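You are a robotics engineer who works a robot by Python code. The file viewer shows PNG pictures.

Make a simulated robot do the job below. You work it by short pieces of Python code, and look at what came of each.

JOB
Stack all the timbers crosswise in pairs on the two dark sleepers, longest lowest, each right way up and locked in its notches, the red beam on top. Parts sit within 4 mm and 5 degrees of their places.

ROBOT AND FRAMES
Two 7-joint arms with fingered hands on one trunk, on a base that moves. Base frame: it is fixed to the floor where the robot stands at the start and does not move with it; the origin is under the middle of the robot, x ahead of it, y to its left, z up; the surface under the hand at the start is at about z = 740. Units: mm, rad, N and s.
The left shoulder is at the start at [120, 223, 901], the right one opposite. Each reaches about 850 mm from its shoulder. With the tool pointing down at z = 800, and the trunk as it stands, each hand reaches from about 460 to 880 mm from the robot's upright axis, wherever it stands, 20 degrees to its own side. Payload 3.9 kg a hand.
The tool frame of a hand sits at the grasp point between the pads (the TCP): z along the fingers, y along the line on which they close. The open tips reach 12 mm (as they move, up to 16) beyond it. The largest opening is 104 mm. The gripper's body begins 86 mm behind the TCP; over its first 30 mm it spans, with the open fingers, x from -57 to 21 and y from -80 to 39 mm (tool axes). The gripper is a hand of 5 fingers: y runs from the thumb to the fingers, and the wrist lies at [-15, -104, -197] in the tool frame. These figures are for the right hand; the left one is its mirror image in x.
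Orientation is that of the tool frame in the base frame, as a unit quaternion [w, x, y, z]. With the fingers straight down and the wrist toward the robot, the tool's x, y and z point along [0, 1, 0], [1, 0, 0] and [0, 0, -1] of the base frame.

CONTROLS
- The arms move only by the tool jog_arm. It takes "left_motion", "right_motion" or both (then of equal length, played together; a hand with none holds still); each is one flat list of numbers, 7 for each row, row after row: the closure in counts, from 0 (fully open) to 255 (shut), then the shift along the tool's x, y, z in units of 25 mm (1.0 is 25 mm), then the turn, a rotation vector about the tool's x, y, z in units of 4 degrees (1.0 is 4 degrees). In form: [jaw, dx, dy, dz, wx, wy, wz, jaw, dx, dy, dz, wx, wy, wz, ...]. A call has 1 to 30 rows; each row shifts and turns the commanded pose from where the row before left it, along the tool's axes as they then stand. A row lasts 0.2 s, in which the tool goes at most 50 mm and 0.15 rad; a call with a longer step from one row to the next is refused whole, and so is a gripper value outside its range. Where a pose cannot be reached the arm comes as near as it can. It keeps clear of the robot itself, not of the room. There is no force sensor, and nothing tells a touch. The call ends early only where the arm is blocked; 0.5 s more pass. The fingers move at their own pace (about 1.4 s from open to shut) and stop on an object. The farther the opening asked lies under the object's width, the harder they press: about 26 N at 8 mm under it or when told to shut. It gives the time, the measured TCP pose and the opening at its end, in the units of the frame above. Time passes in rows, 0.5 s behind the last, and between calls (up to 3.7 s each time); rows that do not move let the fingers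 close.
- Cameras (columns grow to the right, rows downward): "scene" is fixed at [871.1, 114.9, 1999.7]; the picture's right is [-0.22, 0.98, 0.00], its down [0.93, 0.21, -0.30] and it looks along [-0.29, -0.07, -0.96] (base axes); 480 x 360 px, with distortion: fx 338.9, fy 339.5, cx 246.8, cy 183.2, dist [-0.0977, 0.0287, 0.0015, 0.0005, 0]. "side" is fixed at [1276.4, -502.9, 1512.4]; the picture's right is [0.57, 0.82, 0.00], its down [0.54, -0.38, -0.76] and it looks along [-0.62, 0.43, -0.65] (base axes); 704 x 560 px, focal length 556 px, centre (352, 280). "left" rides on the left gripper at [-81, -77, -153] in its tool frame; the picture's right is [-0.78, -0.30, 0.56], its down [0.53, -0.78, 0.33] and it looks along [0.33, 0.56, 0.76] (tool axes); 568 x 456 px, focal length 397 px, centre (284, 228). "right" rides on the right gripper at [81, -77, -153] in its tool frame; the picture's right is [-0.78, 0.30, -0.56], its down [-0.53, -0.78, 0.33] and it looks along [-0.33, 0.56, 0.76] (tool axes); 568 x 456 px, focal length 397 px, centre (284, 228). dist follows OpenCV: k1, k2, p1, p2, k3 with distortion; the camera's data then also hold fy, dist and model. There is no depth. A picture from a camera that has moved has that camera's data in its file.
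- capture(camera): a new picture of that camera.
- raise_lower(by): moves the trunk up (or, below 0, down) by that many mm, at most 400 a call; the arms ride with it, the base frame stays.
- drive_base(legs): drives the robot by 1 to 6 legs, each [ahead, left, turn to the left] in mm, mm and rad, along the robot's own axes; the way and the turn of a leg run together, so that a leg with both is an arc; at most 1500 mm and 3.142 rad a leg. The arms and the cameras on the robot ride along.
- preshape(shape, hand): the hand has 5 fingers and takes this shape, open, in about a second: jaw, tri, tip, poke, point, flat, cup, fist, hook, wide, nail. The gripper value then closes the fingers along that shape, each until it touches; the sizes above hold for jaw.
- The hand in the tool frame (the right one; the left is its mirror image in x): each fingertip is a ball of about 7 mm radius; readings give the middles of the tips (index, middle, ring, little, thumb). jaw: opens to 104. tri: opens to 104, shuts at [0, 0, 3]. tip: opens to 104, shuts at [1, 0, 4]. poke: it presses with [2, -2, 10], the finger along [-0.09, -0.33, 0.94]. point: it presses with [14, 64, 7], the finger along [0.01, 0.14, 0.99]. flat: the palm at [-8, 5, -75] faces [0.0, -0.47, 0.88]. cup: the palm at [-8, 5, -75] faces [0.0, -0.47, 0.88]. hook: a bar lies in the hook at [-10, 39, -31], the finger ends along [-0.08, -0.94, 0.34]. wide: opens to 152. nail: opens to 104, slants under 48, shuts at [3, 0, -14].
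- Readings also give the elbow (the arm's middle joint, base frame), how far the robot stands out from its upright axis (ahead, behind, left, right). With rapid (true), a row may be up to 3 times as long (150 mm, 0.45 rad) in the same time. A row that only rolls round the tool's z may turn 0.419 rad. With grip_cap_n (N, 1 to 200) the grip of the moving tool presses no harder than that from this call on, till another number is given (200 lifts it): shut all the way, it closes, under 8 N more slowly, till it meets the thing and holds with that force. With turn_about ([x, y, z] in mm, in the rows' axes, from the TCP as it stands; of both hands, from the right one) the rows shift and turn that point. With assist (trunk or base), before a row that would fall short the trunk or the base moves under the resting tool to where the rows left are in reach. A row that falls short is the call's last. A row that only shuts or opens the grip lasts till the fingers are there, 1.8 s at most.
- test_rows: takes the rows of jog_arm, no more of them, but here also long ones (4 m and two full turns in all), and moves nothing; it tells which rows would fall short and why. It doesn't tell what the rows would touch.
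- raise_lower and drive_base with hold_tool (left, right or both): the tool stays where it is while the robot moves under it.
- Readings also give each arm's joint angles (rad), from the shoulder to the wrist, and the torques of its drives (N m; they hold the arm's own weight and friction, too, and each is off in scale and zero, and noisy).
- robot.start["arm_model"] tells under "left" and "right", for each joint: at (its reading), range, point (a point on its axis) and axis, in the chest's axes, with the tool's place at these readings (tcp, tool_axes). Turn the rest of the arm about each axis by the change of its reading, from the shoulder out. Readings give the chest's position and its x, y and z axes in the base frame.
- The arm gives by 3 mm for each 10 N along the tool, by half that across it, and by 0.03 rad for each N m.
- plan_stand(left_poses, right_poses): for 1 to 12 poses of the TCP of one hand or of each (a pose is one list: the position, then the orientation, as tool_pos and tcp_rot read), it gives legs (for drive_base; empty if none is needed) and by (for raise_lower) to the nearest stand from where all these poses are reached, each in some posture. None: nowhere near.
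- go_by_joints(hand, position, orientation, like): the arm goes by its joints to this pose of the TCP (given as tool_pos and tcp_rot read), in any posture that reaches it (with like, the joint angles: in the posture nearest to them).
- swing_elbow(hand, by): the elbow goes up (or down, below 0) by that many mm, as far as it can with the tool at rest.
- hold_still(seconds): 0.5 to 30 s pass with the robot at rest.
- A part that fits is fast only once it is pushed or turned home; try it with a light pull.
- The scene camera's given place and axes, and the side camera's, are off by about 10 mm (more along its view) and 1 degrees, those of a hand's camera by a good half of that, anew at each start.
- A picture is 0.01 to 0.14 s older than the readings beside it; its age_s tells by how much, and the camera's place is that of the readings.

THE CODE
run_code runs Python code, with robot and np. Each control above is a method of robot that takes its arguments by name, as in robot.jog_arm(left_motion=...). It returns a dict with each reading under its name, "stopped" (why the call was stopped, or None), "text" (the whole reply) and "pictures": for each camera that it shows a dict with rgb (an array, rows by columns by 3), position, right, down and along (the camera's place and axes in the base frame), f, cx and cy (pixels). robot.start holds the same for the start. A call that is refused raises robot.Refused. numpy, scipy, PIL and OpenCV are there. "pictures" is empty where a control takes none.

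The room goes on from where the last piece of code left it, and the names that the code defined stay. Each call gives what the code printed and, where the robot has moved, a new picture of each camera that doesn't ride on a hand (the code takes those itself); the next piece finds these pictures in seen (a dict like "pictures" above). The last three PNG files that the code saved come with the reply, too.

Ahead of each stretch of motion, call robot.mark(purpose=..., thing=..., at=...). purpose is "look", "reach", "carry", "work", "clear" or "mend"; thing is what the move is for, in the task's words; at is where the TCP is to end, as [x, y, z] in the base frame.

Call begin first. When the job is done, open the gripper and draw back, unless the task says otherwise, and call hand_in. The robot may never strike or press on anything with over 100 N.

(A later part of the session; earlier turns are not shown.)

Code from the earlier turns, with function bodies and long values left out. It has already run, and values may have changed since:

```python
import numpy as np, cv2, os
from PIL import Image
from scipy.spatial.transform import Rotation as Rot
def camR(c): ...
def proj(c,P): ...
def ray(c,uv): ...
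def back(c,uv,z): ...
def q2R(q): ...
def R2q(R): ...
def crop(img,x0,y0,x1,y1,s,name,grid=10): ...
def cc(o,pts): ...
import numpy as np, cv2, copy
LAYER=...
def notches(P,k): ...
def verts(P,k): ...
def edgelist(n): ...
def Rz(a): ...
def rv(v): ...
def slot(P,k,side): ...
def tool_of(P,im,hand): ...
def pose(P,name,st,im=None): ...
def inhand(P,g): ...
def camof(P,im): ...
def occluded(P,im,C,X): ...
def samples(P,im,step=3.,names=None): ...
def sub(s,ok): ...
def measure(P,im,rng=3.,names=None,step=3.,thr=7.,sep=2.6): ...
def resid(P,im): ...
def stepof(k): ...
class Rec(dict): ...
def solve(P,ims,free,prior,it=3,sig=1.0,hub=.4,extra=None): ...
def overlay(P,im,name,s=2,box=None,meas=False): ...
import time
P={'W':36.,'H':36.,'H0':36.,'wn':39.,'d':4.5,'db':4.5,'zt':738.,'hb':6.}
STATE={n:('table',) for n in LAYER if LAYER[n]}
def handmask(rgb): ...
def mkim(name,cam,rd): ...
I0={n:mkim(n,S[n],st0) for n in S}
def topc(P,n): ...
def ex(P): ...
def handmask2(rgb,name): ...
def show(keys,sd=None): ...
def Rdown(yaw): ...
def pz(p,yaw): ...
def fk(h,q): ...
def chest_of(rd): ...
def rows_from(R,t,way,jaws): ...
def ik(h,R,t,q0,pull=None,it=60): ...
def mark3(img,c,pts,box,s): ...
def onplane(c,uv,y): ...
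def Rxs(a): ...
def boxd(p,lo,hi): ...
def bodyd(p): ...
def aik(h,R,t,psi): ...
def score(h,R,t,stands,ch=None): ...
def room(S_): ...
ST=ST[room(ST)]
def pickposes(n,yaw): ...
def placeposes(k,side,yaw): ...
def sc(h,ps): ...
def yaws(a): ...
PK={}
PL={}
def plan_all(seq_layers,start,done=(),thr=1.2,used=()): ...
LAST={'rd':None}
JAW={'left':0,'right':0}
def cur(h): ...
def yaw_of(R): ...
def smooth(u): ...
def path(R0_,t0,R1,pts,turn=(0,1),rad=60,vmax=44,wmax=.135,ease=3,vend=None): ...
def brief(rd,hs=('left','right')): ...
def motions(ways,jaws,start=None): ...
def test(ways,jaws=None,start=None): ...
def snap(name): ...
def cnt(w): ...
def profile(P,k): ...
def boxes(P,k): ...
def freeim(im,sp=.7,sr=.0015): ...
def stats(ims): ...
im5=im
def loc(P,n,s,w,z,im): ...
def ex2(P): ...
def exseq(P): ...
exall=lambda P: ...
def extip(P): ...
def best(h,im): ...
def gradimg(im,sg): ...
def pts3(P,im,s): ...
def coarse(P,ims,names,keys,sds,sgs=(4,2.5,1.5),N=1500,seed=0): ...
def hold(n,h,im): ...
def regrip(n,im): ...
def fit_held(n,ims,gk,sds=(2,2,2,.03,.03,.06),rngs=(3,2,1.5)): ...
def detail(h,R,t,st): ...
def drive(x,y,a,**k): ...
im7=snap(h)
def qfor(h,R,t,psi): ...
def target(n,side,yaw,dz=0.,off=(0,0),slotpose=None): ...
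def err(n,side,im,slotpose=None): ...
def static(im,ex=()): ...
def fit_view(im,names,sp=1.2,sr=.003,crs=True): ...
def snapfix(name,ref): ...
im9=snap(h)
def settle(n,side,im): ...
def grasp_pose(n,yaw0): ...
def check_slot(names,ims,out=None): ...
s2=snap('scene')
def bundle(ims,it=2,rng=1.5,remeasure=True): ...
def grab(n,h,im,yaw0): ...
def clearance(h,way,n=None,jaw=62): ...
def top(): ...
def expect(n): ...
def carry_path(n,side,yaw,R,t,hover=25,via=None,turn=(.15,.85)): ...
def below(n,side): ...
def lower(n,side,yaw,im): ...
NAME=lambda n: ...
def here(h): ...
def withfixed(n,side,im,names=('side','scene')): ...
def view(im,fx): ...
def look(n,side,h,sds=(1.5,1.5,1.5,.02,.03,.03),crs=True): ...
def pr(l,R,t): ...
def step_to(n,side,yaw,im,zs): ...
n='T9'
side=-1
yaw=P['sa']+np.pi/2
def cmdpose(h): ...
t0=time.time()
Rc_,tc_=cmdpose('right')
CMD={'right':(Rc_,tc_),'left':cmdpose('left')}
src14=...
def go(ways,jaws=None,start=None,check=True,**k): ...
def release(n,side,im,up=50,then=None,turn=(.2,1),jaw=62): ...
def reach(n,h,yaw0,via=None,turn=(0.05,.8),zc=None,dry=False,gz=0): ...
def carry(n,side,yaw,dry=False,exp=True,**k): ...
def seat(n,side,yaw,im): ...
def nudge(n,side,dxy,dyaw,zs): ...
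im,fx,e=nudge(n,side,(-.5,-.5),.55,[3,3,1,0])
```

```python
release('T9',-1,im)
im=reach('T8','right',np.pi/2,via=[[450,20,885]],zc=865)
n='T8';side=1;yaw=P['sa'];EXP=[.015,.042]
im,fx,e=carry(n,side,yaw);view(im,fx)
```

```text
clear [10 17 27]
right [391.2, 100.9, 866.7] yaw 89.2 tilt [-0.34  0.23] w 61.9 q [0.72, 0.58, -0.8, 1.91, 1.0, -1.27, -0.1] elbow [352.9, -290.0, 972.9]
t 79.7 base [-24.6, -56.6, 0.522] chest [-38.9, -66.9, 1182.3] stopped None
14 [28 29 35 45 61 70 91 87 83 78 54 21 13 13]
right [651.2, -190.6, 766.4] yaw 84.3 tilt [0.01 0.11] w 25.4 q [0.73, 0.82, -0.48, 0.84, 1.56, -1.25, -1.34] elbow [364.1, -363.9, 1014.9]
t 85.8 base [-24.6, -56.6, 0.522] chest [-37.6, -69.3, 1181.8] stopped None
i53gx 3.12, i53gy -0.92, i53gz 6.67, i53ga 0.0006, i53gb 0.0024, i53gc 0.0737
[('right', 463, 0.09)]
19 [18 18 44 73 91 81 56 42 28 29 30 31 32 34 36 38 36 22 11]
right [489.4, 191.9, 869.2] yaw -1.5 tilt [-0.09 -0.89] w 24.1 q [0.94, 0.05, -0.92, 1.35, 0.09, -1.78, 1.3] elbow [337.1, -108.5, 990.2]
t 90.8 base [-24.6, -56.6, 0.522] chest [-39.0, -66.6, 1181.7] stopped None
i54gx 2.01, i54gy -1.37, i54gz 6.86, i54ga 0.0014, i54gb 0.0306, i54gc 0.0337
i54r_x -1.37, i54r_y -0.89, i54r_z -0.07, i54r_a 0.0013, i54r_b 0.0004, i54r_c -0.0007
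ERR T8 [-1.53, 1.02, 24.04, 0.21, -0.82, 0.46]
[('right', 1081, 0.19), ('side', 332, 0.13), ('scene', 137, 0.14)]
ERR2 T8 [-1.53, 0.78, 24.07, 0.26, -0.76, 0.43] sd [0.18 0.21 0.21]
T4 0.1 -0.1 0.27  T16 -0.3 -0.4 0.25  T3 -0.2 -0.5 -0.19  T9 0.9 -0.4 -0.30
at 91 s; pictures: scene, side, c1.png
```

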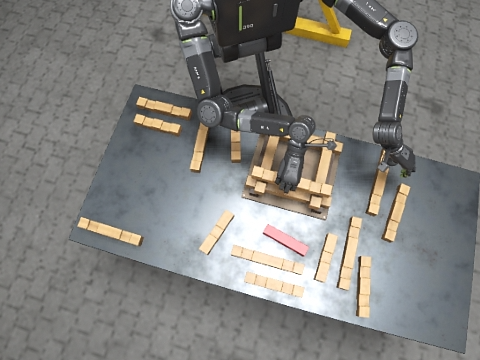

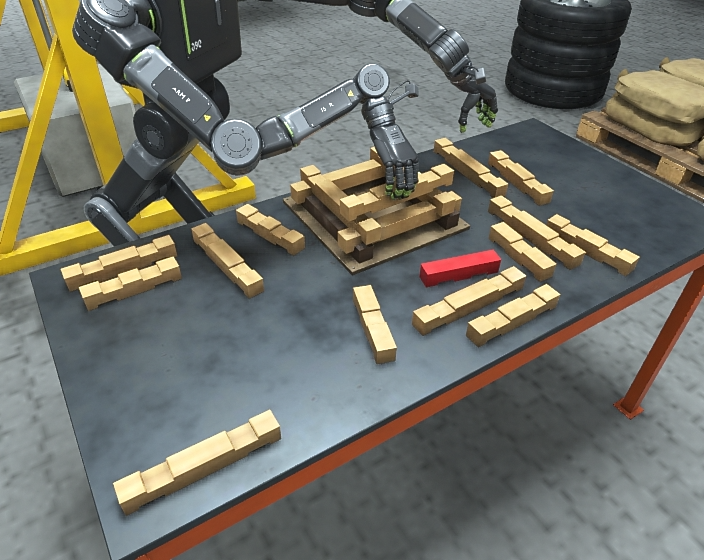

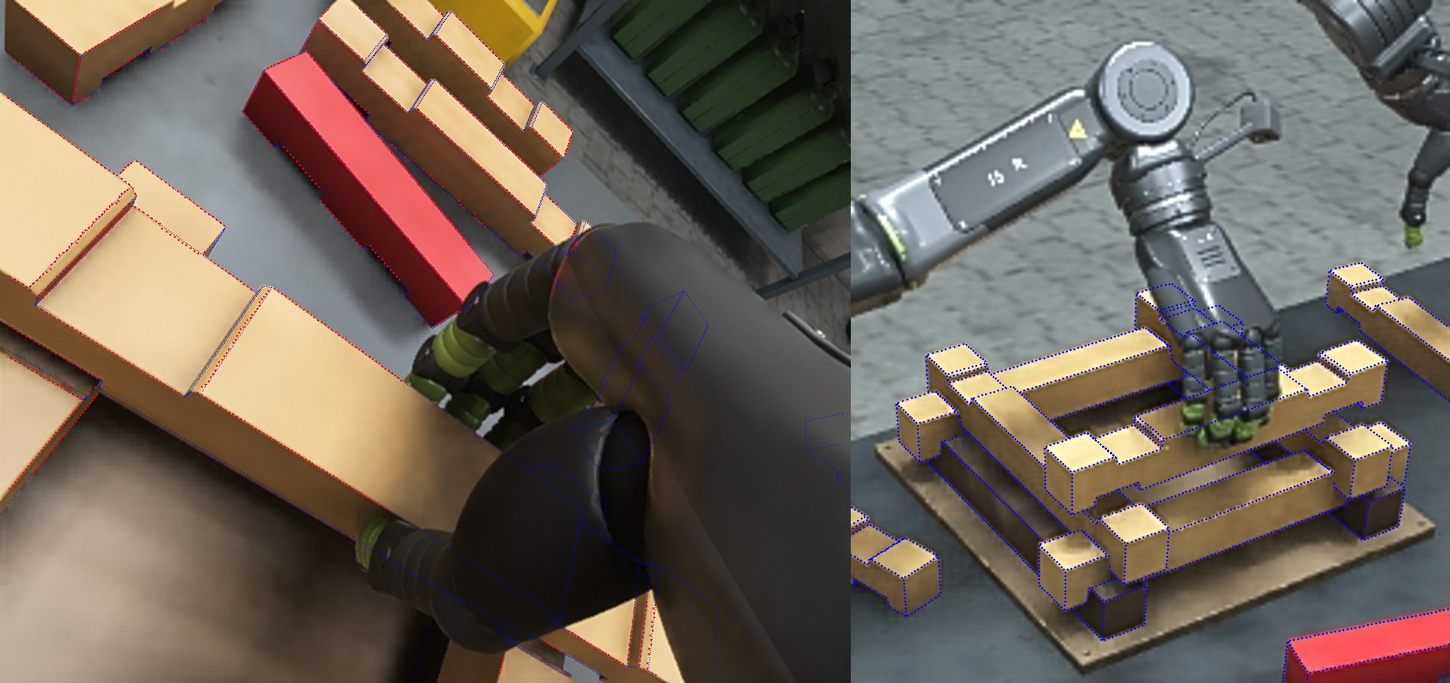

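```python
src15=r'''
def below(n,side,f=.8):
    k=LAYER[n];R,t=slot(P,k,side)
    if k==1: return R,t
    under=[o for o in LAYER if LAYER[o]==k-1];du=[];dv=[];ss=[]
    for o in under:
        Ro,to=pose(P,o,STATE[o]);Rn,tn=slot(P,k-1,STATE[o][1]);s=(Rn.T@(t-tn))[0]
        dlt=R.T@((Ro@[s,0,0]+to)-(Rn@[s,0,0]+tn));du.append(dlt[0]);dv.append(dlt[1]);ss.append((R.T@(tn-t))[0])
    return Rz(f*(dv[1]-dv[0])/(ss[1]-ss[0]))@R,t+R@np.array([np.mean(du),np.mean(dv),0])*f
def ends(n,side,im):
    """gaps that matter: sideways and height at both notches, and lengthwise"""
    e=err(n,side,im,below(n,side,1.));b=P['p%d'%(LAYER[n]-1)]
    lat=[e[1]+s*b*np.radians(e[5]) for s in(-1,1)];z=[e[2]-s*b*np.radians(e[4]) for s in(-1,1)]
    print('ENDS along %.2f side %.2f %.2f up %.2f %.2f'%(e[0],*lat,*z));return e[0],lat,z
def step_to(n,side,yaw,im,zs,gy=1.):
    h=STATE[n][1];R,t=tool_of(P,im,h);Rs,ts=below(n,side);e=err(n,side,im,(Rs,ts))
    Rs=Rz((1-gy)*np.radians(e[5]))@Rs
    Rt,tt=target(n,side,yaw,0,slotpose=(Rs,ts))
    w=[(Rt,tt+[0,0,z]) for z in zs]
    rd=go({h:w},start={h:(R,t)});brief(rd,[h])
    im,e=look(n,side,h,(1,1,1,.02,.02,.02));fx,e=withfixed(n,side,im)
    R2,t2=tool_of(P,im,h);print('fit-cmd',np.round(t2-w[-1][1],2),np.round(np.degrees(Rot.from_matrix(R2@Rt.T).as_rotvec()),2));ends(n,side,im)
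    return im,fx,e
def seat(n,side,yaw,im):
    e=err(n,side,im)
    assert abs(e[0])<7 and abs(e[1])<7 and 18<e[2]<33 and np.median(np.abs(resid(P,im)))<.4
    im,fx,e=step_to(n,side,yaw,im,[(e[2]+18)/2,18,14,10.5])
    if not(abs(e[0])<2.2 and abs(e[1])<3 and e[2]<12.5 and abs(e[4])<1.2): print('LOOK FIRST');return im,fx,e
    return step_to(n,side,yaw,im,[9.5,7,3,0,-1],.75)
'''
open('lib15.py','w').write(src15);exec(src15)
im,fx,e=seat(n,side,yaw,im);view(im,fx)
```

```text
right [490.4, 191.9, 854.9] yaw -1.3 tilt [ 0.06 -1.7 ] w 24.1 q [0.93, 0.04, -0.93, 1.32, 0.07, -1.75, 1.3] elbow [331.1, -109.6, 985.7]
t 92.0 base [-24.6, -56.6, 0.522] chest [-39.0, -66.6, 1181.7] stopped None
i57gx 2.04, i57gy -1.33, i57gz 6.94, i57ga 0.0017, i57gb 0.0303, i57gc 0.0340
i57r_x 0.31, i57r_y -0.89, i57r_z 0.66, i57r_a 0.0010, i57r_b 0.0009, i57r_c -0.0004
ERR T8 [-1.09, -0.46, 10.26, 0.13, 0.01, 0.44]
[('right', 1159, 0.17), ('side', 301, 0.15), ('scene', 135, 0.18)]
ERR2 T8 [-1.15, -0.44, 10.21, 0.14, 0.03, 0.43] sd [0.17 0.2  0.2 ]
T4 0.0 -0.0 0.26  T16 -0.3 -0.5 0.26  T3 -0.2 -0.6 -0.20  T9 0.8 -0.5 -0.30
fit-cmd [ 0.19 -0.47 -0.23] [-0.02  0.11  0.19]
ENDS along -0.17 side -0.42 0.08 up 10.26 10.16
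right [490.4, 193.5, 844.9] yaw -1.9 tilt [ 0.54 -1.71] w 24.2 q [0.92, 0.04, -0.94, 1.3, 0.05, -1.73, 1.32] elbow [330.6, -109.3, 982.6]
t 93.2 base [-24.6, -56.6, 0.522] chest [-39.3, -66.6, 1181.7] stopped None
i60gx 2.00, i60gy -1.48, i60gz 6.92, i60ga 0.0084, i60gb 0.0333, i60gc 0.0265
i60r_x -0.39, i60r_y -1.04, i60r_z -0.56, i60r_a 0.0002, i60r_b 0.0016, i60r_c -0.0003
ERR T8 [-0.65, -0.43, 0.29, 0.03, -0.18, 0.3]
[('right', 1087, 0.17), ('side', 320, 0.16), ('scene', 141, 0.17)]
ERR2 T8 [-0.59, -0.53, 0.29, 0.07, -0.14, 0.28] sd [0.17 0.2  0.19]
T4 -0.0 0.0 0.26  T16 -0.2 -0.5 0.27  T3 -0.1 -0.6 -0.17  T9 0.7 -0.6 -0.31
fit-cmd [0.44 0.15 1.28] [-0.04 -0.32 -0.42]
ENDS along 0.39 side -0.31 -0.17 up 0.04 0.54
at 93 s; pictures: scene, side, c1.png
```

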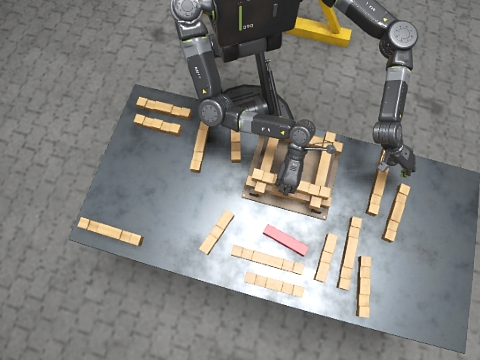

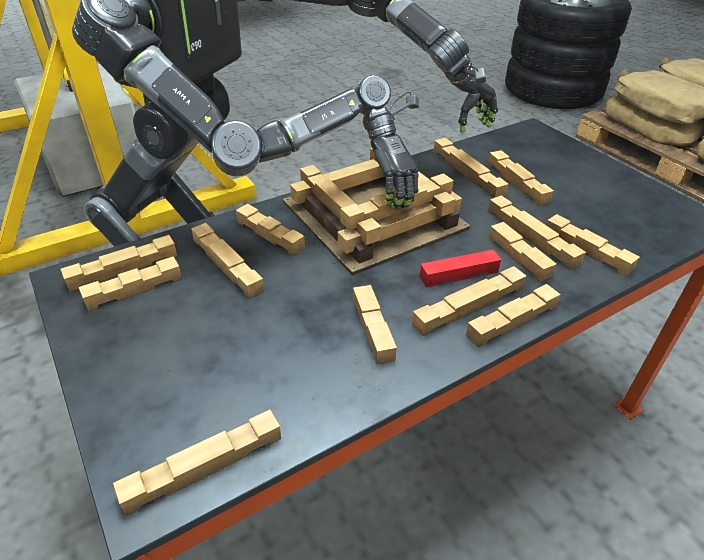

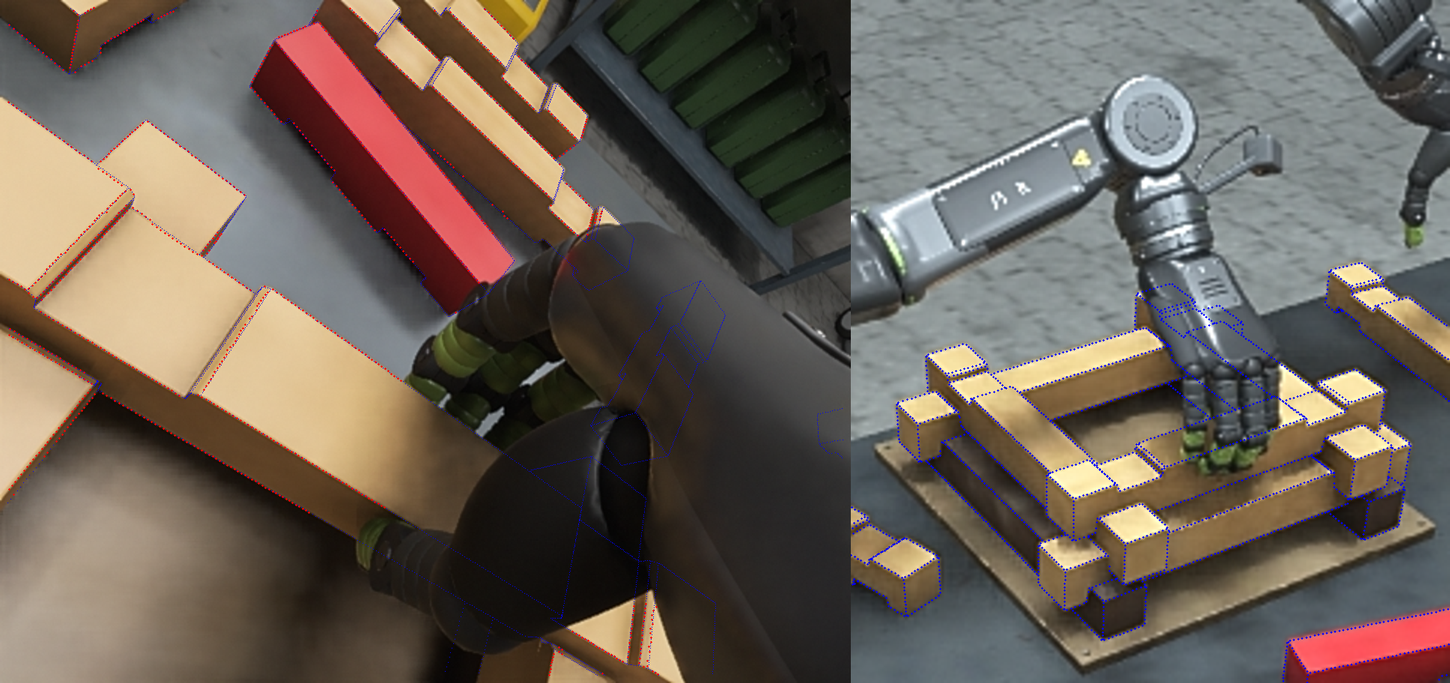

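```python
PSI=np.radians(np.array([-45,-32,-20,-5,10.]))
def refresh():
    global PK,PL
    PK={};PL={}
    for h_ in('left','right'):
        for n_ in LAYER:
            if LAYER[n_] and STATE[n_][0]=='table':
                for y in yaws(P[n_+'a']): PK[h_,n_,y]=sc(h_,pickposes(n_,y))
        for k in range(1,11):
            for s_ in ((-1,1) if k<10 else (1,)):
                for y in yaws(P['sa']+(np.pi/2 if k%2 else 0)): PL[h_,k,s_,y]=sc(h_,placeposes(k,s_,y))
def showplan(c,pl):
    print('cost',round(c,1));last=None
    for tag,o,s in pl:
        print(('DRIVE %s'%np.round([ST[o,0],ST[o,1],np.degrees(ST[o,2])]) if o!=last else '').ljust(26),tag[:3],round(np.degrees(tag[3])),tag[4:],round(s,1));last=o
refresh()
import inspect
showplan(*plan_all(range(4,11),np.array([-24,-57,.522]),thr=1.45))
```

```text
cost 22.1
DRIVE [160. -60.  10.]     ('pick', 'T11', 'left') -4 () 2.8
                           ('place', 'T11', 'left') -94 (1,) 2.1
                           ('pick', 'T14', 'left') 86 () 2.0
DRIVE [  56. -220.   20.]  ('place', 'T14', 'left') -94 (-1,) 2.9
                           ('pick', 'T6', 'left') -87 () 3.0
                           ('place', 'T6', 'left') -4 (-1,) 1.5
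                           ('pick', 'T5', 'right') -4 () 2.7
DRIVE [  4. 300.   0.]     ('place', 'T5', 'right') -4 (1,) 2.3
                           ('pick', 'T18', 'left') -102 () 2.4
                           ('place', 'T18', 'left') -94 (1,) 3.4
                           ('pick', 'T1', 'right') -3 () 2.7
                           ('place', 'T1', 'right') 86 (-1,) 2.7
DRIVE [160. 380.   0.]     ('pick', 'T12', 'right') -3 () 1.6
DRIVE [108. 380. -30.]     ('place', 'T12', 'right') -4 (1,) 1.8
                           ('pick', 'T15', 'left') -85 () 1.7
DRIVE [-100.  260.    0.]  ('place', 'T15', 'left') -4 (-1,) 1.6
                           ('pick', 'T7', 'right') 103 () 3.1
                           ('place', 'T7', 'right') 86 (-1,) 3.2
                           ('pick', 'T2', 'right') -4 () 3.0
                           ('place', 'T2', 'right') 86 (1,) 3.4
DRIVE [134. 220.   0.]     ('pick', 'T10', 'right') 69 () 2.2
DRIVE [ 56. 300. -40.]     ('place', 'T10', 'right') -4 (-1,) 1.7
                           ('pick', 'T13', 'left') -97 () 3.1
DRIVE [-100.  140.  -30.]  ('place', 'T13', 'left') -4 (1,) 1.5
                           ('pick', 'RED', 'left') -18 () 1.6
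                           ('place', 'RED', 'left') -94 (1,) 2.8
at 93 s; pictures: none, as the robot has not moved
```

```python
cd=camof(P,I0['side']);cs=camof(P,I0['scene'])
print('far left leg foot',np.round(back(cd,[(629,408)],0)))
c7=camof(P,im7);sc_=fx[1]['cam']['rgb']
a=np.array(Image.fromarray(im7['cam']['rgb']).resize((1136,912),Image.BICUBIC));a=(255*(a/255.)**.7).astype(np.uint8)
b=np.array(Image.fromarray(s2['cam']['rgb'][40:160,170:330]).resize((960,720),Image.BICUBIC));b=(255*(b/255.)**.6).astype(np.uint8)
for r_,col in ((230,(255,0,0)),(280,(0,255,0))):
    X=np.array([(-24.6+r_*np.cos(u),-56.6+r_*np.sin(u),200) for u in np.linspace(0,6.28,100)])
    for u in proj(c7,X)*2: cv2.circle(a,(int(u[0]),int(u[1])),2,col,-1)
    for u in (proj(cs,X)-[170,40])*6: cv2.circle(b,(int(u[0]),int(u[1])),2,col,-1)
for u in proj(c7,[(205,-480,z) for z in range(0,700,50)])*2: cv2.circle(a,(int(u[0]),int(u[1])),2,(0,255,255),-1)
Image.fromarray(a[:600,600:]).save('c1.png');Image.fromarray(b).save('c2.png');print(LAST['rd']['stands out'])
```

```text
far left leg foot [[919. 901.  -0.]]
[691.0, 368.0, 454.0, 293.0]
at 93 s; pictures: c1.png, c2.png
```

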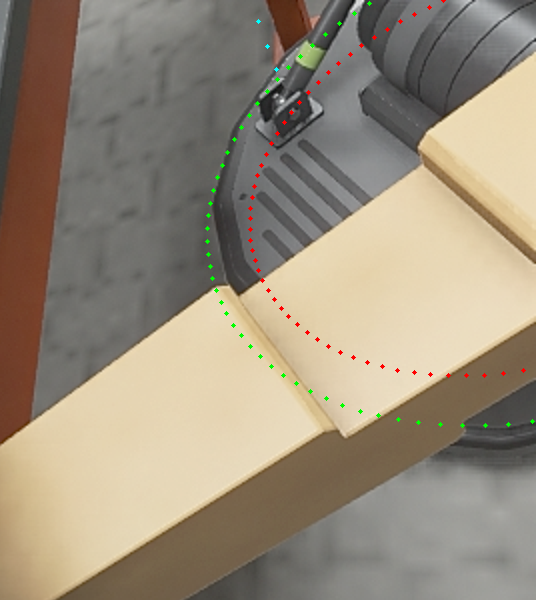

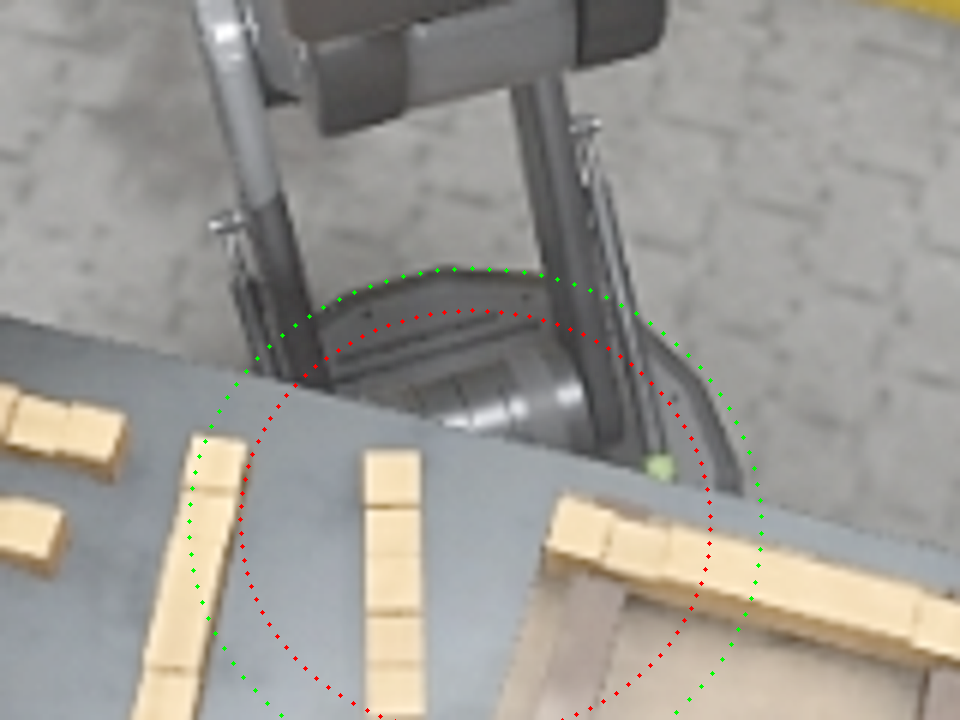

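```python
xs=np.arange(-100,151,25.);ys=np.arange(-180,461,40.);hs=np.radians(np.arange(-40,41,10.))
ST=np.array([(x,y,a) for x in xs for y in ys for a in hs]);ST=ST[room(ST)]
ST=ST[(np.hypot(ST[:,0]-180,ST[:,1]+505)>410)&(np.hypot(ST[:,0]-270,ST[:,1]-925)>410)]
refresh()
for k_ in PL: PL[k_]=PL[k_]-.35
showplan(*plan_all(range(4,11),np.array([-24,-57,.522]),thr=1.4))
```

```text
cost 23.9
DRIVE [150. -20.  10.]     ('pick', 'T14', 'left') 86 () 2.0
                           ('place', 'T14', 'left') -94 (1,) 1.7
                           ('pick', 'T11', 'left') -4 () 2.8
DRIVE [  50. -100.   20.]  ('place', 'T11', 'left') -94 (-1,) 2.9
                           ('pick', 'T6', 'left') -87 () 1.9
                           ('place', 'T6', 'left') -4 (1,) 2.5
                           ('pick', 'T5', 'right') -4 () 1.8
DRIVE [-50. 300. -20.]     ('place', 'T5', 'right') -4 (-1,) 1.6
                           ('pick', 'T18', 'left') -102 () 2.9
                           ('place', 'T18', 'left') -94 (1,) 2.7
                           ('pick', 'T1', 'right') -3 () 2.8
                           ('place', 'T1', 'right') 86 (-1,) 2.7
DRIVE [150. 340. -20.]     ('pick', 'T15', 'left') -85 () 1.9
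DRIVE [-75. 260.  10.]     ('place', 'T15', 'left') -4 (-1,) 1.4
DRIVE [125. 340.  10.]     ('pick', 'T12', 'right') -3 () 1.5
DRIVE [ 75. 300. -30.]     ('place', 'T12', 'right') -4 (1,) 2.0
                           ('pick', 'T7', 'right') 103 () 2.7
                           ('place', 'T7', 'right') 86 (-1,) 2.9
                           ('pick', 'T2', 'right') -4 () 2.4
                           ('place', 'T2', 'right') 86 (1,) 2.1
                           ('pick', 'T13', 'left') -97 () 2.6
DRIVE [ 50. 180.  20.]     ('place', 'T13', 'left') -4 (1,) 1.4
                           ('pick', 'T10', 'right') 69 () 2.0
DRIVE [-50. 260. -30.]     ('place', 'T10', 'right') -4 (-1,) 1.7
                           ('pick', 'RED', 'left') -18 () 2.4
                           ('place', 'RED', 'left') -94 (1,) 2.1
at 93 s; pictures: none, as the robot has not moved
```

```python
def robotframe(p,yaw,st=None):
    x,y,a=st if st is not None else LAST['rd']['robot x, y, heading'];return Rdown(yaw+a),Rz(a)@np.array(p,float)+[x,y,0]
Rp,tp=robotframe((500,-450,905),np.radians(-24))
release('T8',1,im,then=(Rp,[tp]))
im=reach('T17','left',np.pi/2)
n='T17';side=-1;yaw=P['sa'];EXP=[.025,.035]
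im,fx,e=carry(n,side,yaw);view(im,fx)
```

```text
clear [ 12  21  50  60  58  56  61  86 120 133 145 152 156 158]
right [632.8, -196.8, 903.8] yaw 5.8 tilt [-0.08 -0.09] w 63.2 q [0.54, 1.1, -0.44, 1.77, 0.72, -1.31, 0.82] elbow [332.0, -447.6, 1054.6]
t 98.3 base [-24.6, -56.6, 0.522] chest [-39.1, -68.4, 1182.1] stopped None
6 [83 62 39 19 13 13]
left [373.7, 537.0, 766.1] yaw 81.9 tilt [-0.02 -0.23] w 29.6 q [1.28, 0.45, -1.71, 0.88, 0.81, -1.13, 1.66] elbow [64.7, 396.2, 1083.5]
t 101.7 base [-24.6, -56.6, 0.522] chest [-37.8, -69.8, 1183.5] stopped None
i63gx -0.83, i63gy -2.42, i63gz 6.51, i63ga -0.0084, i63gb -0.0024, i63gc -0.0373
[('left', 498, 0.1)]
19 [39 39 56 80 90 57 29 24 25 36 38 40 42 45 48 52 44 22 11]
left [303.8, 206.8, 869.5] yaw -5.7 tilt [-0.41  1.48] w 24.2 q [1.47, 0.71, -1.81, 2.1, 0.75, -0.96, 1.03] elbow [5.8, 446.4, 1142.5]
t 106.1 base [-24.6, -56.6, 0.522] chest [-38.9, -70.2, 1182.6] stopped None
i64gx -0.77, i64gy -1.93, i64gz 6.66, i64ga -0.0105, i64gb -0.0033, i64gc -0.0540
i64l_x 0.69, i64l_y -0.27, i64l_z -0.05, i64l_a 0.0004, i64l_b -0.0002, i64l_c -0.0003
ERR T17 [0.1, -1.23, 25.06, 0.01, -1.28, 0.89]
[('left', 1435, 0.14), ('side', 391, 0.2), ('scene', 171, 0.09)]
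ERR2 T17 [0.14, -0.91, 25.09, -0.02, -1.27, 0.94] sd [0.18 0.16 0.19]
T4 -0.1 -0.3 0.25  T16 -0.7 -0.2 0.24  T3 -0.2 -0.7 -0.19  T9 0.9 -0.4 -0.22  T8 -0.5 -0.5 0.24
at 106 s; pictures: scene, side, c1.png
```

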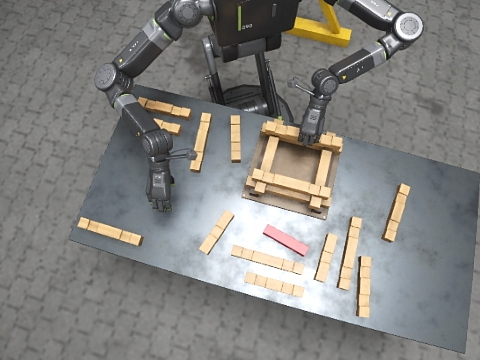

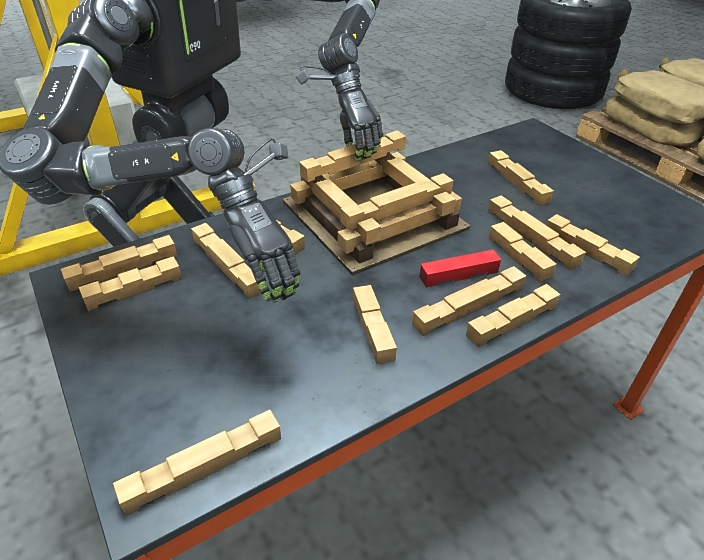

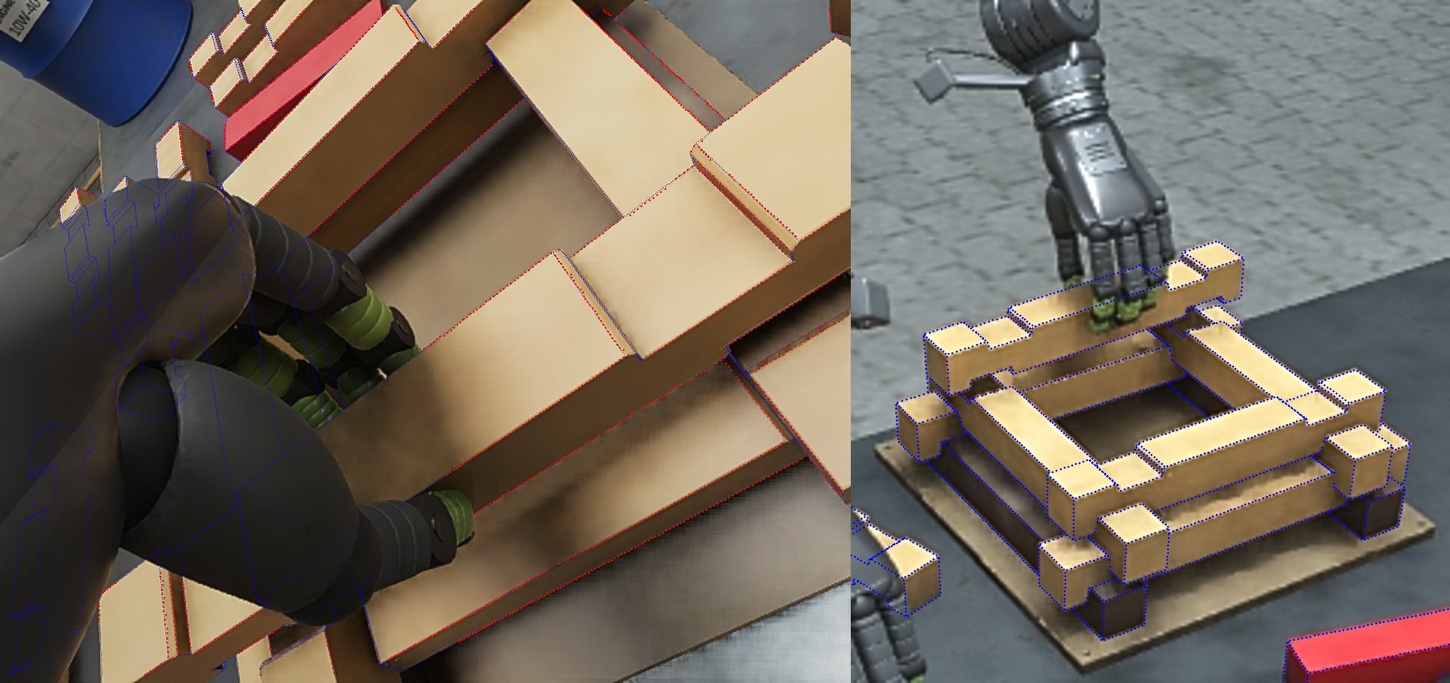

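```python
im,fx,e=seat(n,side,yaw,im);view(im,fx)
```

```text
left [302.6, 206.1, 853.7] yaw -6.3 tilt [-0.87  0.45] w 24.2 q [1.44, 0.72, -1.83, 2.07, 0.73, -0.92, 1.02] elbow [-0.2, 446.6, 1136.8]
t 107.4 base [-24.6, -56.6, 0.522] chest [-38.9, -70.1, 1182.9] stopped None
i67gx -0.69, i67gy -2.01, i67gz 6.64, i67ga -0.0051, i67gb -0.0079, i67gc -0.0486
i67l_x -0.46, i67l_y -0.33, i67l_z 1.10, i67l_a -0.0019, i67l_b -0.0013, i67l_c 0.0011
ERR T17 [-0.17, 0.22, 10.13, 0.53, 0.06, 0.07]
[('left', 1651, 0.09), ('side', 344, 0.2), ('scene', 142, 0.1)]
ERR2 T17 [-0.24, 0.15, 10.08, 0.55, 0.02, 0.1] sd [0.2  0.14 0.18]
T4 -0.2 -0.3 0.24  T16 -0.8 -0.3 0.23  T3 -0.2 -0.8 -0.20  T9 1.0 -0.4 -0.18  T8 -0.5 -0.5 0.25
fit-cmd [-0.17 -0.15 -0.45] [0.25 0.2  0.16]
ENDS along 0.04 side 0.94 0.08 up 10.11 10.05
left [303.7, 207.1, 844.1] yaw -6.3 tilt [-0.16  0.01] w 24.2 q [1.41, 0.72, -1.83, 2.06, 0.69, -0.9, 1.03] elbow [2.9, 446.2, 1125.6]
t 108.5 base [-24.6, -56.6, 0.522] chest [-39.2, -70.1, 1182.9] stopped None
i70gx -0.65, i70gy -2.06, i70gz 6.52, i70ga -0.0048, i70gb -0.0037, i70gc -0.0484
i70l_x 0.86, i70l_y -0.39, i70l_z 0.14, i70l_a 0.0006, i70l_b -0.0004, i70l_c 0.0002
ERR T17 [-0.15, -0.59, -0.04, -0.04, 0.13, 0.05]
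[('left', 1614, 0.09), ('side', 360, 0.19), ('scene', 138, 0.09)]
ERR2 T17 [-0.13, -0.48, -0.04, -0.04, 0.12, 0.06] sd [0.2  0.13 0.16]
T4 -0.2 -0.3 0.24  T16 -0.8 -0.2 0.24  T3 -0.3 -0.8 -0.22  T9 0.9 -0.4 -0.18  T8 -0.4 -0.5 0.30
fit-cmd [0.23 0.1  0.83] [-0.36 -0.03 -0.16]
ENDS along 0.13 side 0.29 -0.63 up 0.16 -0.25
at 108 s; pictures: scene, side, c1.png
```

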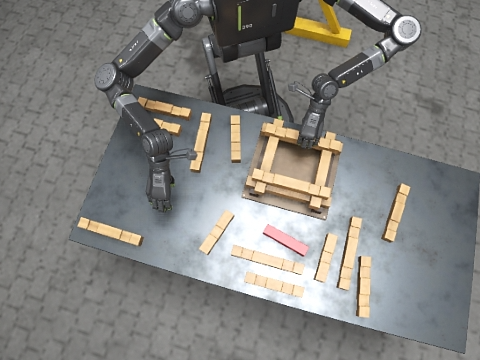

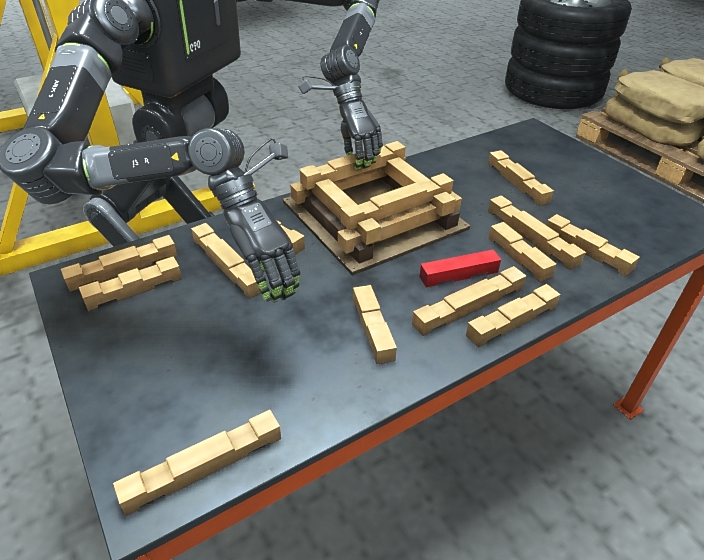

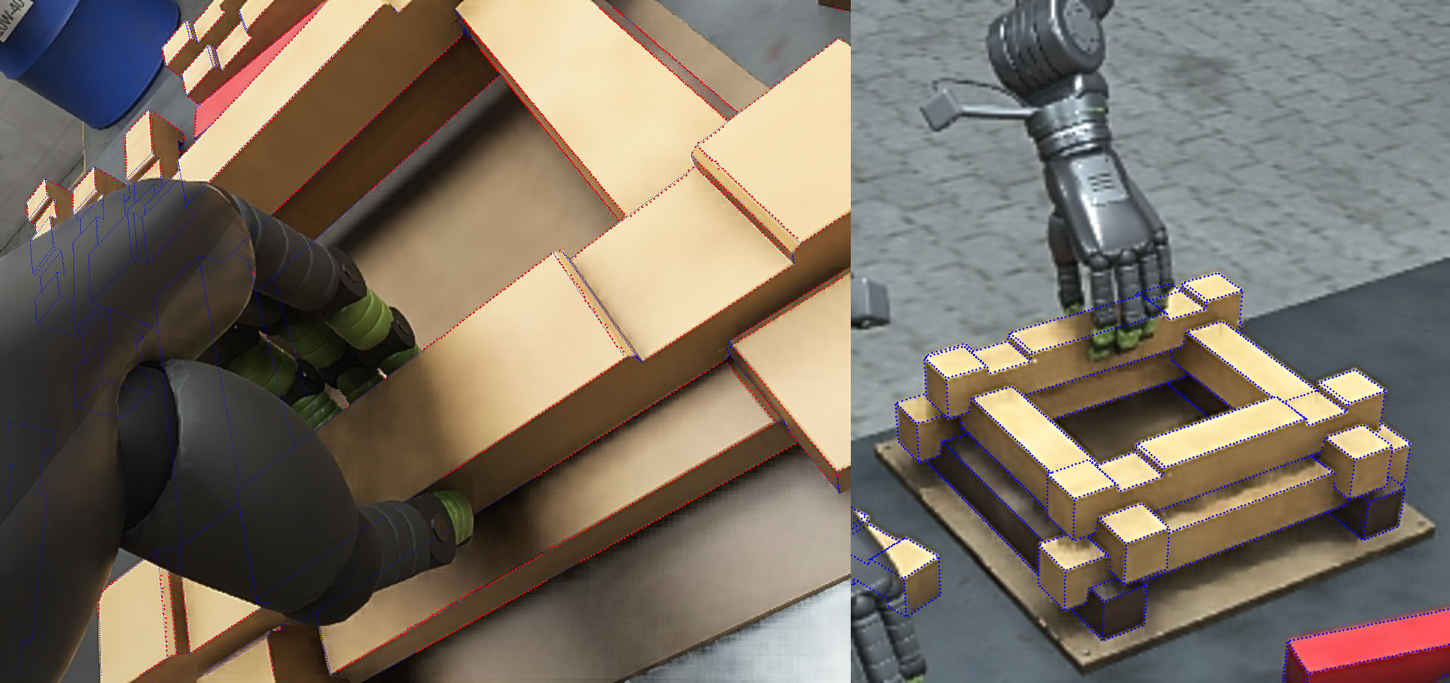

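```python
def ahead(n,yaw0,st,dz=110):
    """the hover pose over n at the stand st, as seen from the stand of now"""
    Rn,tn=grasp_pose(n,yaw0);p=Rz(-st[2])@(tn+[0,0,dz]-[st[0],st[1],0]);return robotframe(p,yaw_of(Rn)-st[2])
def sweep(st,N=12):
    """least room of both hands during a drive to st"""
    x0,y0,a0=LAST['rd']['robot x, y, heading'];th=st[2]-a0;d=(Rz(-a0)@[st[0]-x0,st[1]-y0,0])[:2]
    Vf=lambda q: np.eye(2) if abs(q)<1e-4 else np.array([[np.sin(q),-(1-np.cos(q))],[1-np.cos(q),np.sin(q)]])/q
    l=np.linalg.solve(Vf(th),d);out={}
    B=[(np.array([x0,y0,0])+Rz(a0)@np.r_[Vf(th*u)@l*u,0],a0+th*u) for u in np.linspace(0,1,N)]
    for h_ in CMD:
        R,t=CMD[h_];Rr=Rz(-a0)@R;tr=Rz(-a0)@(t-[x0,y0,0]);held=[o for o,s in STATE.items() if s[0]=='held' and s[1]==h_]
        out[h_]=clearance(h_,[(Rz(a)@Rr,Rz(a)@tr+b) for b,a in B],held[0] if held else None).min()
    wp=np.array([(70,y_,z) for y_ in np.linspace(-125,125,9) for z in (860,913,960)]+[(30,y_,810) for y_ in np.linspace(-125,125,9)]+[(90,y_,1000) for y_ in np.linspace(-150,150,9)],float)
    out['waist']=int(min(boxd((wp@Rz(a).T+b-pose(P,o,s)[1])@pose(P,o,s)[0],(-P['L%d'%LAYER[o]]/2,-18,0),(P['L%d'%LAYER[o]]/2,18,36)).min() for b,a in B for o,s in STATE.items() if s[0]!='held'))
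    out['maxx']=int(max(b[0] for b,a in B));print('sweep',out);return out
def goto(st):
    o=sweep(st);assert min(o['left'],o['right'])>20 and o['waist']>30
    rd=drive(*st);brief(rd)
    for h_ in CMD: CMD[h_]=cmdpose(h_)
stn=(150,-20,np.radians(10))
Rp,tp=ahead('T14',np.pi/2,stn,120);print(tp,np.degrees(yaw_of(Rp)))
release('T17',-1,im,then=(Rp,[tp]))
robot.mark(purpose='reach',thing=NAME('T14'),at=grasp_pose('T14',np.pi/2)[1].tolist())
goto(stn)
im=here('left');pr('cmd',*CMD['left']);pr('fit',*tool_of(P,im,'left'));overlay(P,im,'c1.png',1)
```

```text
[305.47384073 567.13450774 886.30112809] 106.25831873757357
clear [ 11  22  53  58  54  50  49  49  47  46  50  58  69  84 102 124 129 124
 122]
left [306.2, 566.0, 885.7] yaw 106.2 tilt [-0.06 -0.36] w 63.4 q [1.48, 0.65, -1.66, 1.15, 0.93, -1.57, 1.9] elbow [23.7, 437.2, 1143.7]
t 113.9 base [-24.6, -56.6, 0.522] chest [-38.5, -69.1, 1181.0] stopped None
sweep {'right': np.int64(117), 'left': np.int64(98), 'waist': 45, 'maxx': 150}
left [676.9, 453.1, 886.8] yaw 86.0 tilt [ 0.11 -0.  ] w 63.4 q [1.48, 0.66, -1.67, 1.16, 0.93, -1.57, 1.9] elbow [368.8, 429.6, 1145.6]
right [721.3, -377.3, 905.2] yaw -14.4 tilt [-0.18 -0.14] w 63.2 q [0.54, 1.1, -0.44, 1.77, 0.72, -1.31, 0.82] elbow [352.7, -507.1, 1053.8]
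t 116.2 base [153.3, -22.0, 0.17] chest [135.5, -25.2, 1182.2] stopped None
i73l_x 0.64, i73l_y -0.62, i73l_z -0.12, i73l_a -0.0010, i73l_b -0.0006, i73l_c 0.0006
[('left', 747, 0.17)]
cmd [677.02 453.26 885.9 ] yaw 85.92 [0.   0.02]
fit [677.46 453.68 885.82] yaw 85.90 [-0.05 -0.11]
at 116 s; pictures: scene, side, c1.png
```

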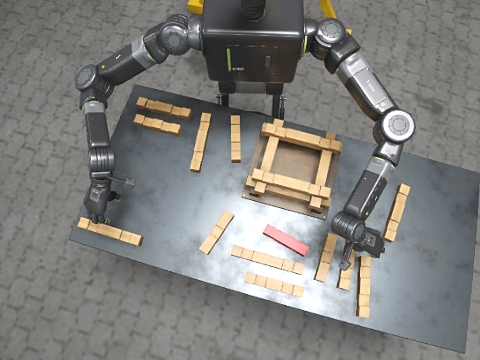

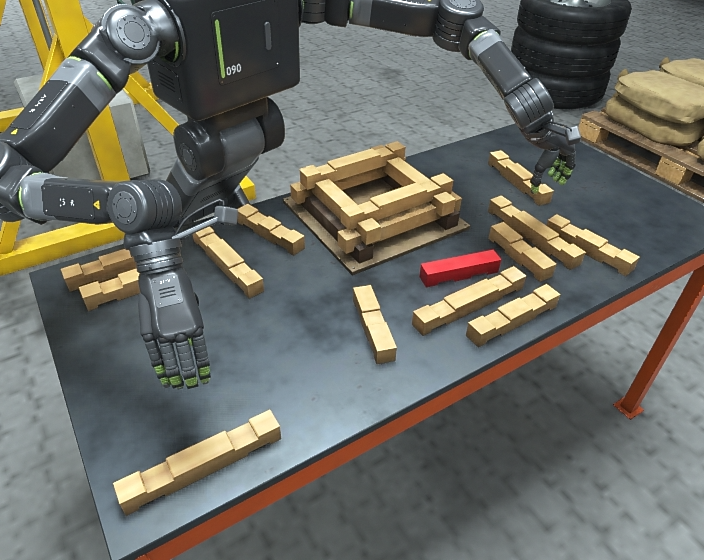

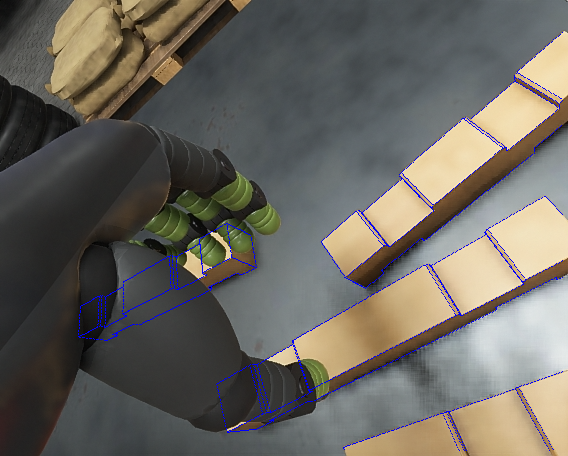

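```python
Q=dict(P);ks=[o+a for o in('T14','T15','T13') for a in 'xya'];measure(Q,im,2,['T14','T15','T13']);solve(Q,[im],ks,{k:(P[k],1 if k[-1]!='a' else .005) for k in ks},it=3)
print([(k,round(Q[k]-P[k],3)) for k in ks])
Rn,tn=grasp_pose('T14',np.pi/2)
for o in('T15','T13'):
    print(o,np.round((topc(P,o)-tn)@Rn,1).tolist())
for n_ in ('T11','T12','T5','T6','T18','T1','T2','T7','T10','T13','T15','RED'):
    Rn_,tn_=grasp_pose(n_,0.5);out=[]
    for o in STATE:
        if o!=n_:
            R_,t_=pose(P,o,STATE[o]);L=P['L%d'%LAYER[o]]/2
            X=np.array([(x,y,0) for x in np.linspace(-50,50,11) for y in(-18,18)])@Rn_.T+tn_
            out.append((round(boxd((X-t_)@R_,(-L,-18,0),(L,18,36)).min()),o))
    print(n_,sorted(out)[:2],end='; ')
```

```text
[('T14x', np.float64(-0.007)), ('T14y', np.float64(0.06)), ('T14a', np.float64(-0.0)), ('T15x', np.float64(0.03)), ('T15y', np.float64(0.035)), ('T15a', np.float64(-0.0)), ('T13x', np.float64(-0.07)), ('T13y', np.float64(-0.262)), ('T13a', np.float64(-0.001))]
T15 [[-2.2, 38.9, -11.0], [3.2, 74.5, -11.0], [-207.8, 70.1, -11.0], [-202.4, 105.7, -11.0]]
T13 [[46.9, -92.8, -11.0], [44.7, -56.8, -11.0], [-124.7, -103.4, -11.0], [-127.0, -67.5, -11.0]]
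T11 [(40, 'T12'), (47, 'RED')]; T12 [(40, 'T11'), (92, 'T13')]; T5 [(287, 'T10'), (332, 'T6')]; T6 [(69, 'T1'), (75, 'T2')]; T18 [(104, 'T14'), (151, 'T15')]; T1 [(42, 'T2'), (113, 'T6')]; T2 [(42, 'T1'), (120, 'T6')]; T7 [(81, 'SR'), (81, 'T16')]; T10 [(59, 'T11'), (129, 'RED')]; T13 [(41, 'T14'), (49, 'T11')]; T15 [(29, 'T14'), (110, 'T13')]; RED [(38, 'T11'), (86, 'T13')];
at 116 s; pictures: none, as the robot has not moved
```

```python
def tool_plane(im_,uv,x):
    c=camof(P,im_);Rt,tt=tool_of(P,im_,im_['name']);o=(c['position']-tt)@Rt;d=ray(c,uv)@Rt
    return np.round(o+d*((x-o[0])/d[:,0])[:,None],1)
print('closed',tool_plane(im9,np.array([(535,440),(465,358)])/2,-13),tool_plane(im9,np.array([(590,700)])/2,-8))
print('open62',tool_plane(im5,np.array([(513,380),(447,322)])/2,-13),tool_plane(im5,np.array([(610,773)])/2,-8))
a=crop(im9['cam']['rgb'],190,140,330,280,6,'c1.png');b=crop(im5['cam']['rgb'],190,120,330,260,6,'c2.png')
a=np.hstack([a,b]);Image.fromarray((255*(a/255.)**.6).astype(np.uint8)).resize((1400,700)).save('c2.png');os.remove('c1.png')
```

```text
closed [[-13.   27.9 -11.3]
 [-13.   42.6 -30.2]] [[ -8.  -31.8 -16. ]]
open62 [[-13.   46.3 -11.5]
 [-13.   52.1 -32.9]] [[ -8.  -45.1 -17.4]]
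at 116 s; pictures: c2.png
```

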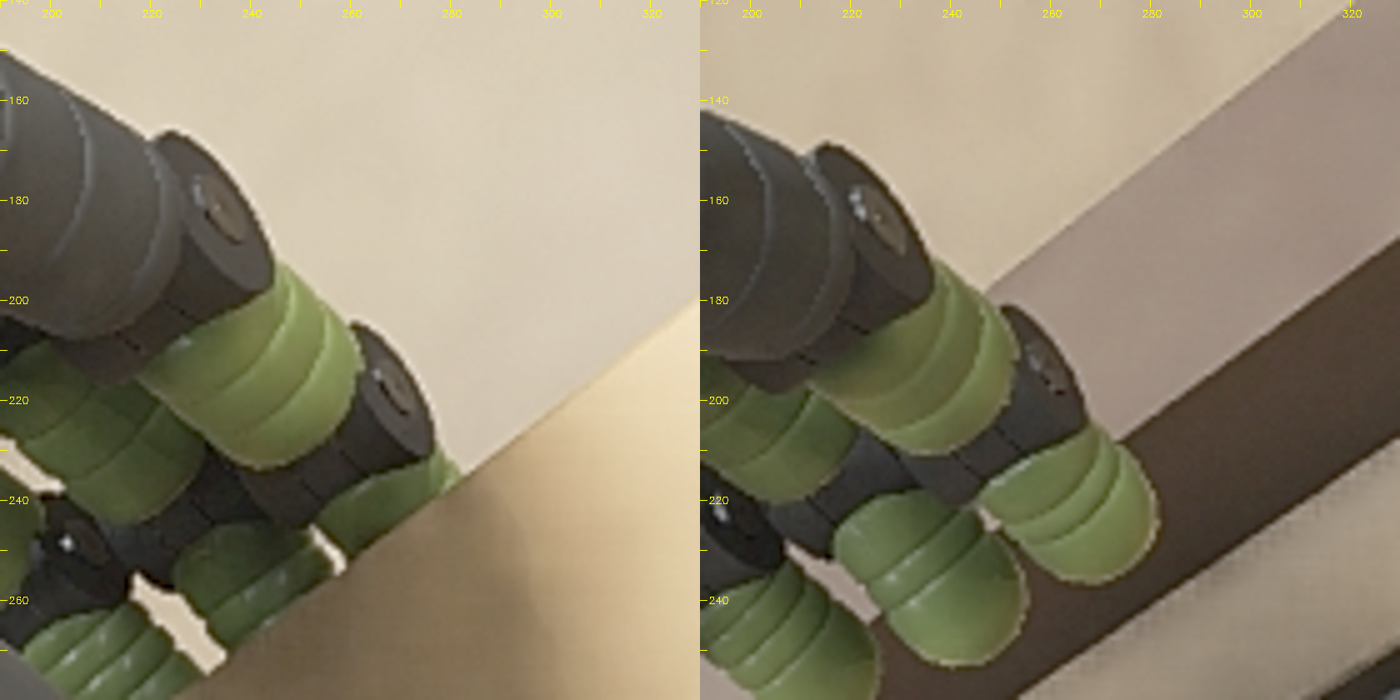

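```python
src16=r'''
def clearance(h,way,n=None,jaw=62):
    if n:
        Rg,tg=inhand(P,STATE[n][2]);L=P['L%d'%LAYER[n]]/2
        X=np.array([(s,w_,z) for s in np.linspace(-L,L,33) for w_ in(-18,0,18) for z in (0,18,36)])@Rg.T+tg;r=0
    else:
        m=1 if h=='right' else -1;y=jaw/2+7
        X=np.array([(m*x,y+dy,z+dz) for x,dz in((6,0),(-11,0),(-28,-4),(-43,-16)) for dy,z in((0,4),(8,-11),(15,-32))]+[(0,-y,3),(0,-y-6,-17),(0,-y-10,-35)]);r=7.5
    obs=[]
    for o,st in STATE.items():
        if st[0]=='held': continue
        R,t=pose(P,o,st);L=P['L%d'%LAYER[o]]/2;obs.append((R,t,L))
    out=[]
    for R,t in way:
        Y=X@R.T+t;out.append(min(boxd((Y-t_)@R_,(-L,-18,0),(L,18,36)).min() for R_,t_,L in obs)-r)
    return np.round(out).astype(int)
def reach(n,h,yaw0,via=None,turn=(0.05,.8),zc=None,dry=False,gz=0,shift=None,jaw=58,room=4):
    Rn,tn=grasp_pose(n,yaw0);R,t=CMD[h]
    tn=tn+[0,0,gz]+Rn@np.array(shift if shift is not None else [-1. if h=='right' else 1.,0,0])
    zc=zc or tn[2]+90;far=np.linalg.norm((t-tn)[:2])>40
    pts=(via or [])+([[tn[0],tn[1],zc]] if far else [tn+[0,0,50]])+[tn]
    w=path(R,t,Rn,pts,turn=turn if far else (0,.5),rad=55 if far else 25,vmax=44 if far else 28,ease=3 if far else 2)
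    cl=clearance(h,w,jaw=jaw);print(len(w),cl)
    if dry: return test({h:w},start={h:(R,t)})
    assert cl.min()>=room and len(w)<=28
    robot.mark(purpose='reach',thing=NAME(n),at=tn.tolist())
    rd=go({h:w+[w[-1]]*2},{h:[cnt(jaw)]*len(w)+[cnt(jaw),255]},start={h:(R,t)});brief(rd,[h])
    im=snap(h);gk=hold(n,h,im);sd=fit_held(n,[im],gk);show(gk);stats([im])
    assert 18<rd[h+'_gripper_width']<38
    return im
'''
open('lib16.py','w').write(src16);exec(src16)
im=reach('T14','left',np.pi/2,shift=[16.5,0,0],jaw=56,room=2)
overlay(P,im,'c1.png',2)
n='T14';side=1;yaw=P['sa']-np.pi/2
print(carry(n,side,yaw,dry=True,exp=False,hover=45))
```

```text
6 [87 64 39 16  6  4]
left [656.5, 455.6, 766.3] yaw 86.4 tilt [0.   0.11] w 28.3 q [1.27, 0.61, -1.71, 1.05, 0.85, -1.38, 2.01] elbow [361.5, 416.2, 1089.0]
t 119.4 base [153.2, -22.0, 0.17] chest [135.9, -25.2, 1182.4] stopped None
i74gx -16.63, i74gy -1.51, i74gz 6.40, i74ga 0.0018, i74gb -0.0051, i74gc -0.0401
[('left', 453, 0.07)]
32 [23 23 39 52 58 50 44 34 27 19 14 18 23 29 35 41 41 41 39 37 34 33 34 36
 38 40 43 46 50 53 42 31]
Traceback (most recent call last):
  File "code55", line 37, in <module>
    print(carry(n,side,yaw,dry=True,exp=False,hover=45))
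          ~~~~~^^^^^^^^^^^^^^^^^^^^^^^^^^^^^^^^^^^^^^^^
Refused: motion must be a list of 7 to 210 entries
at 119 s; pictures: scene, side, c1.png
```

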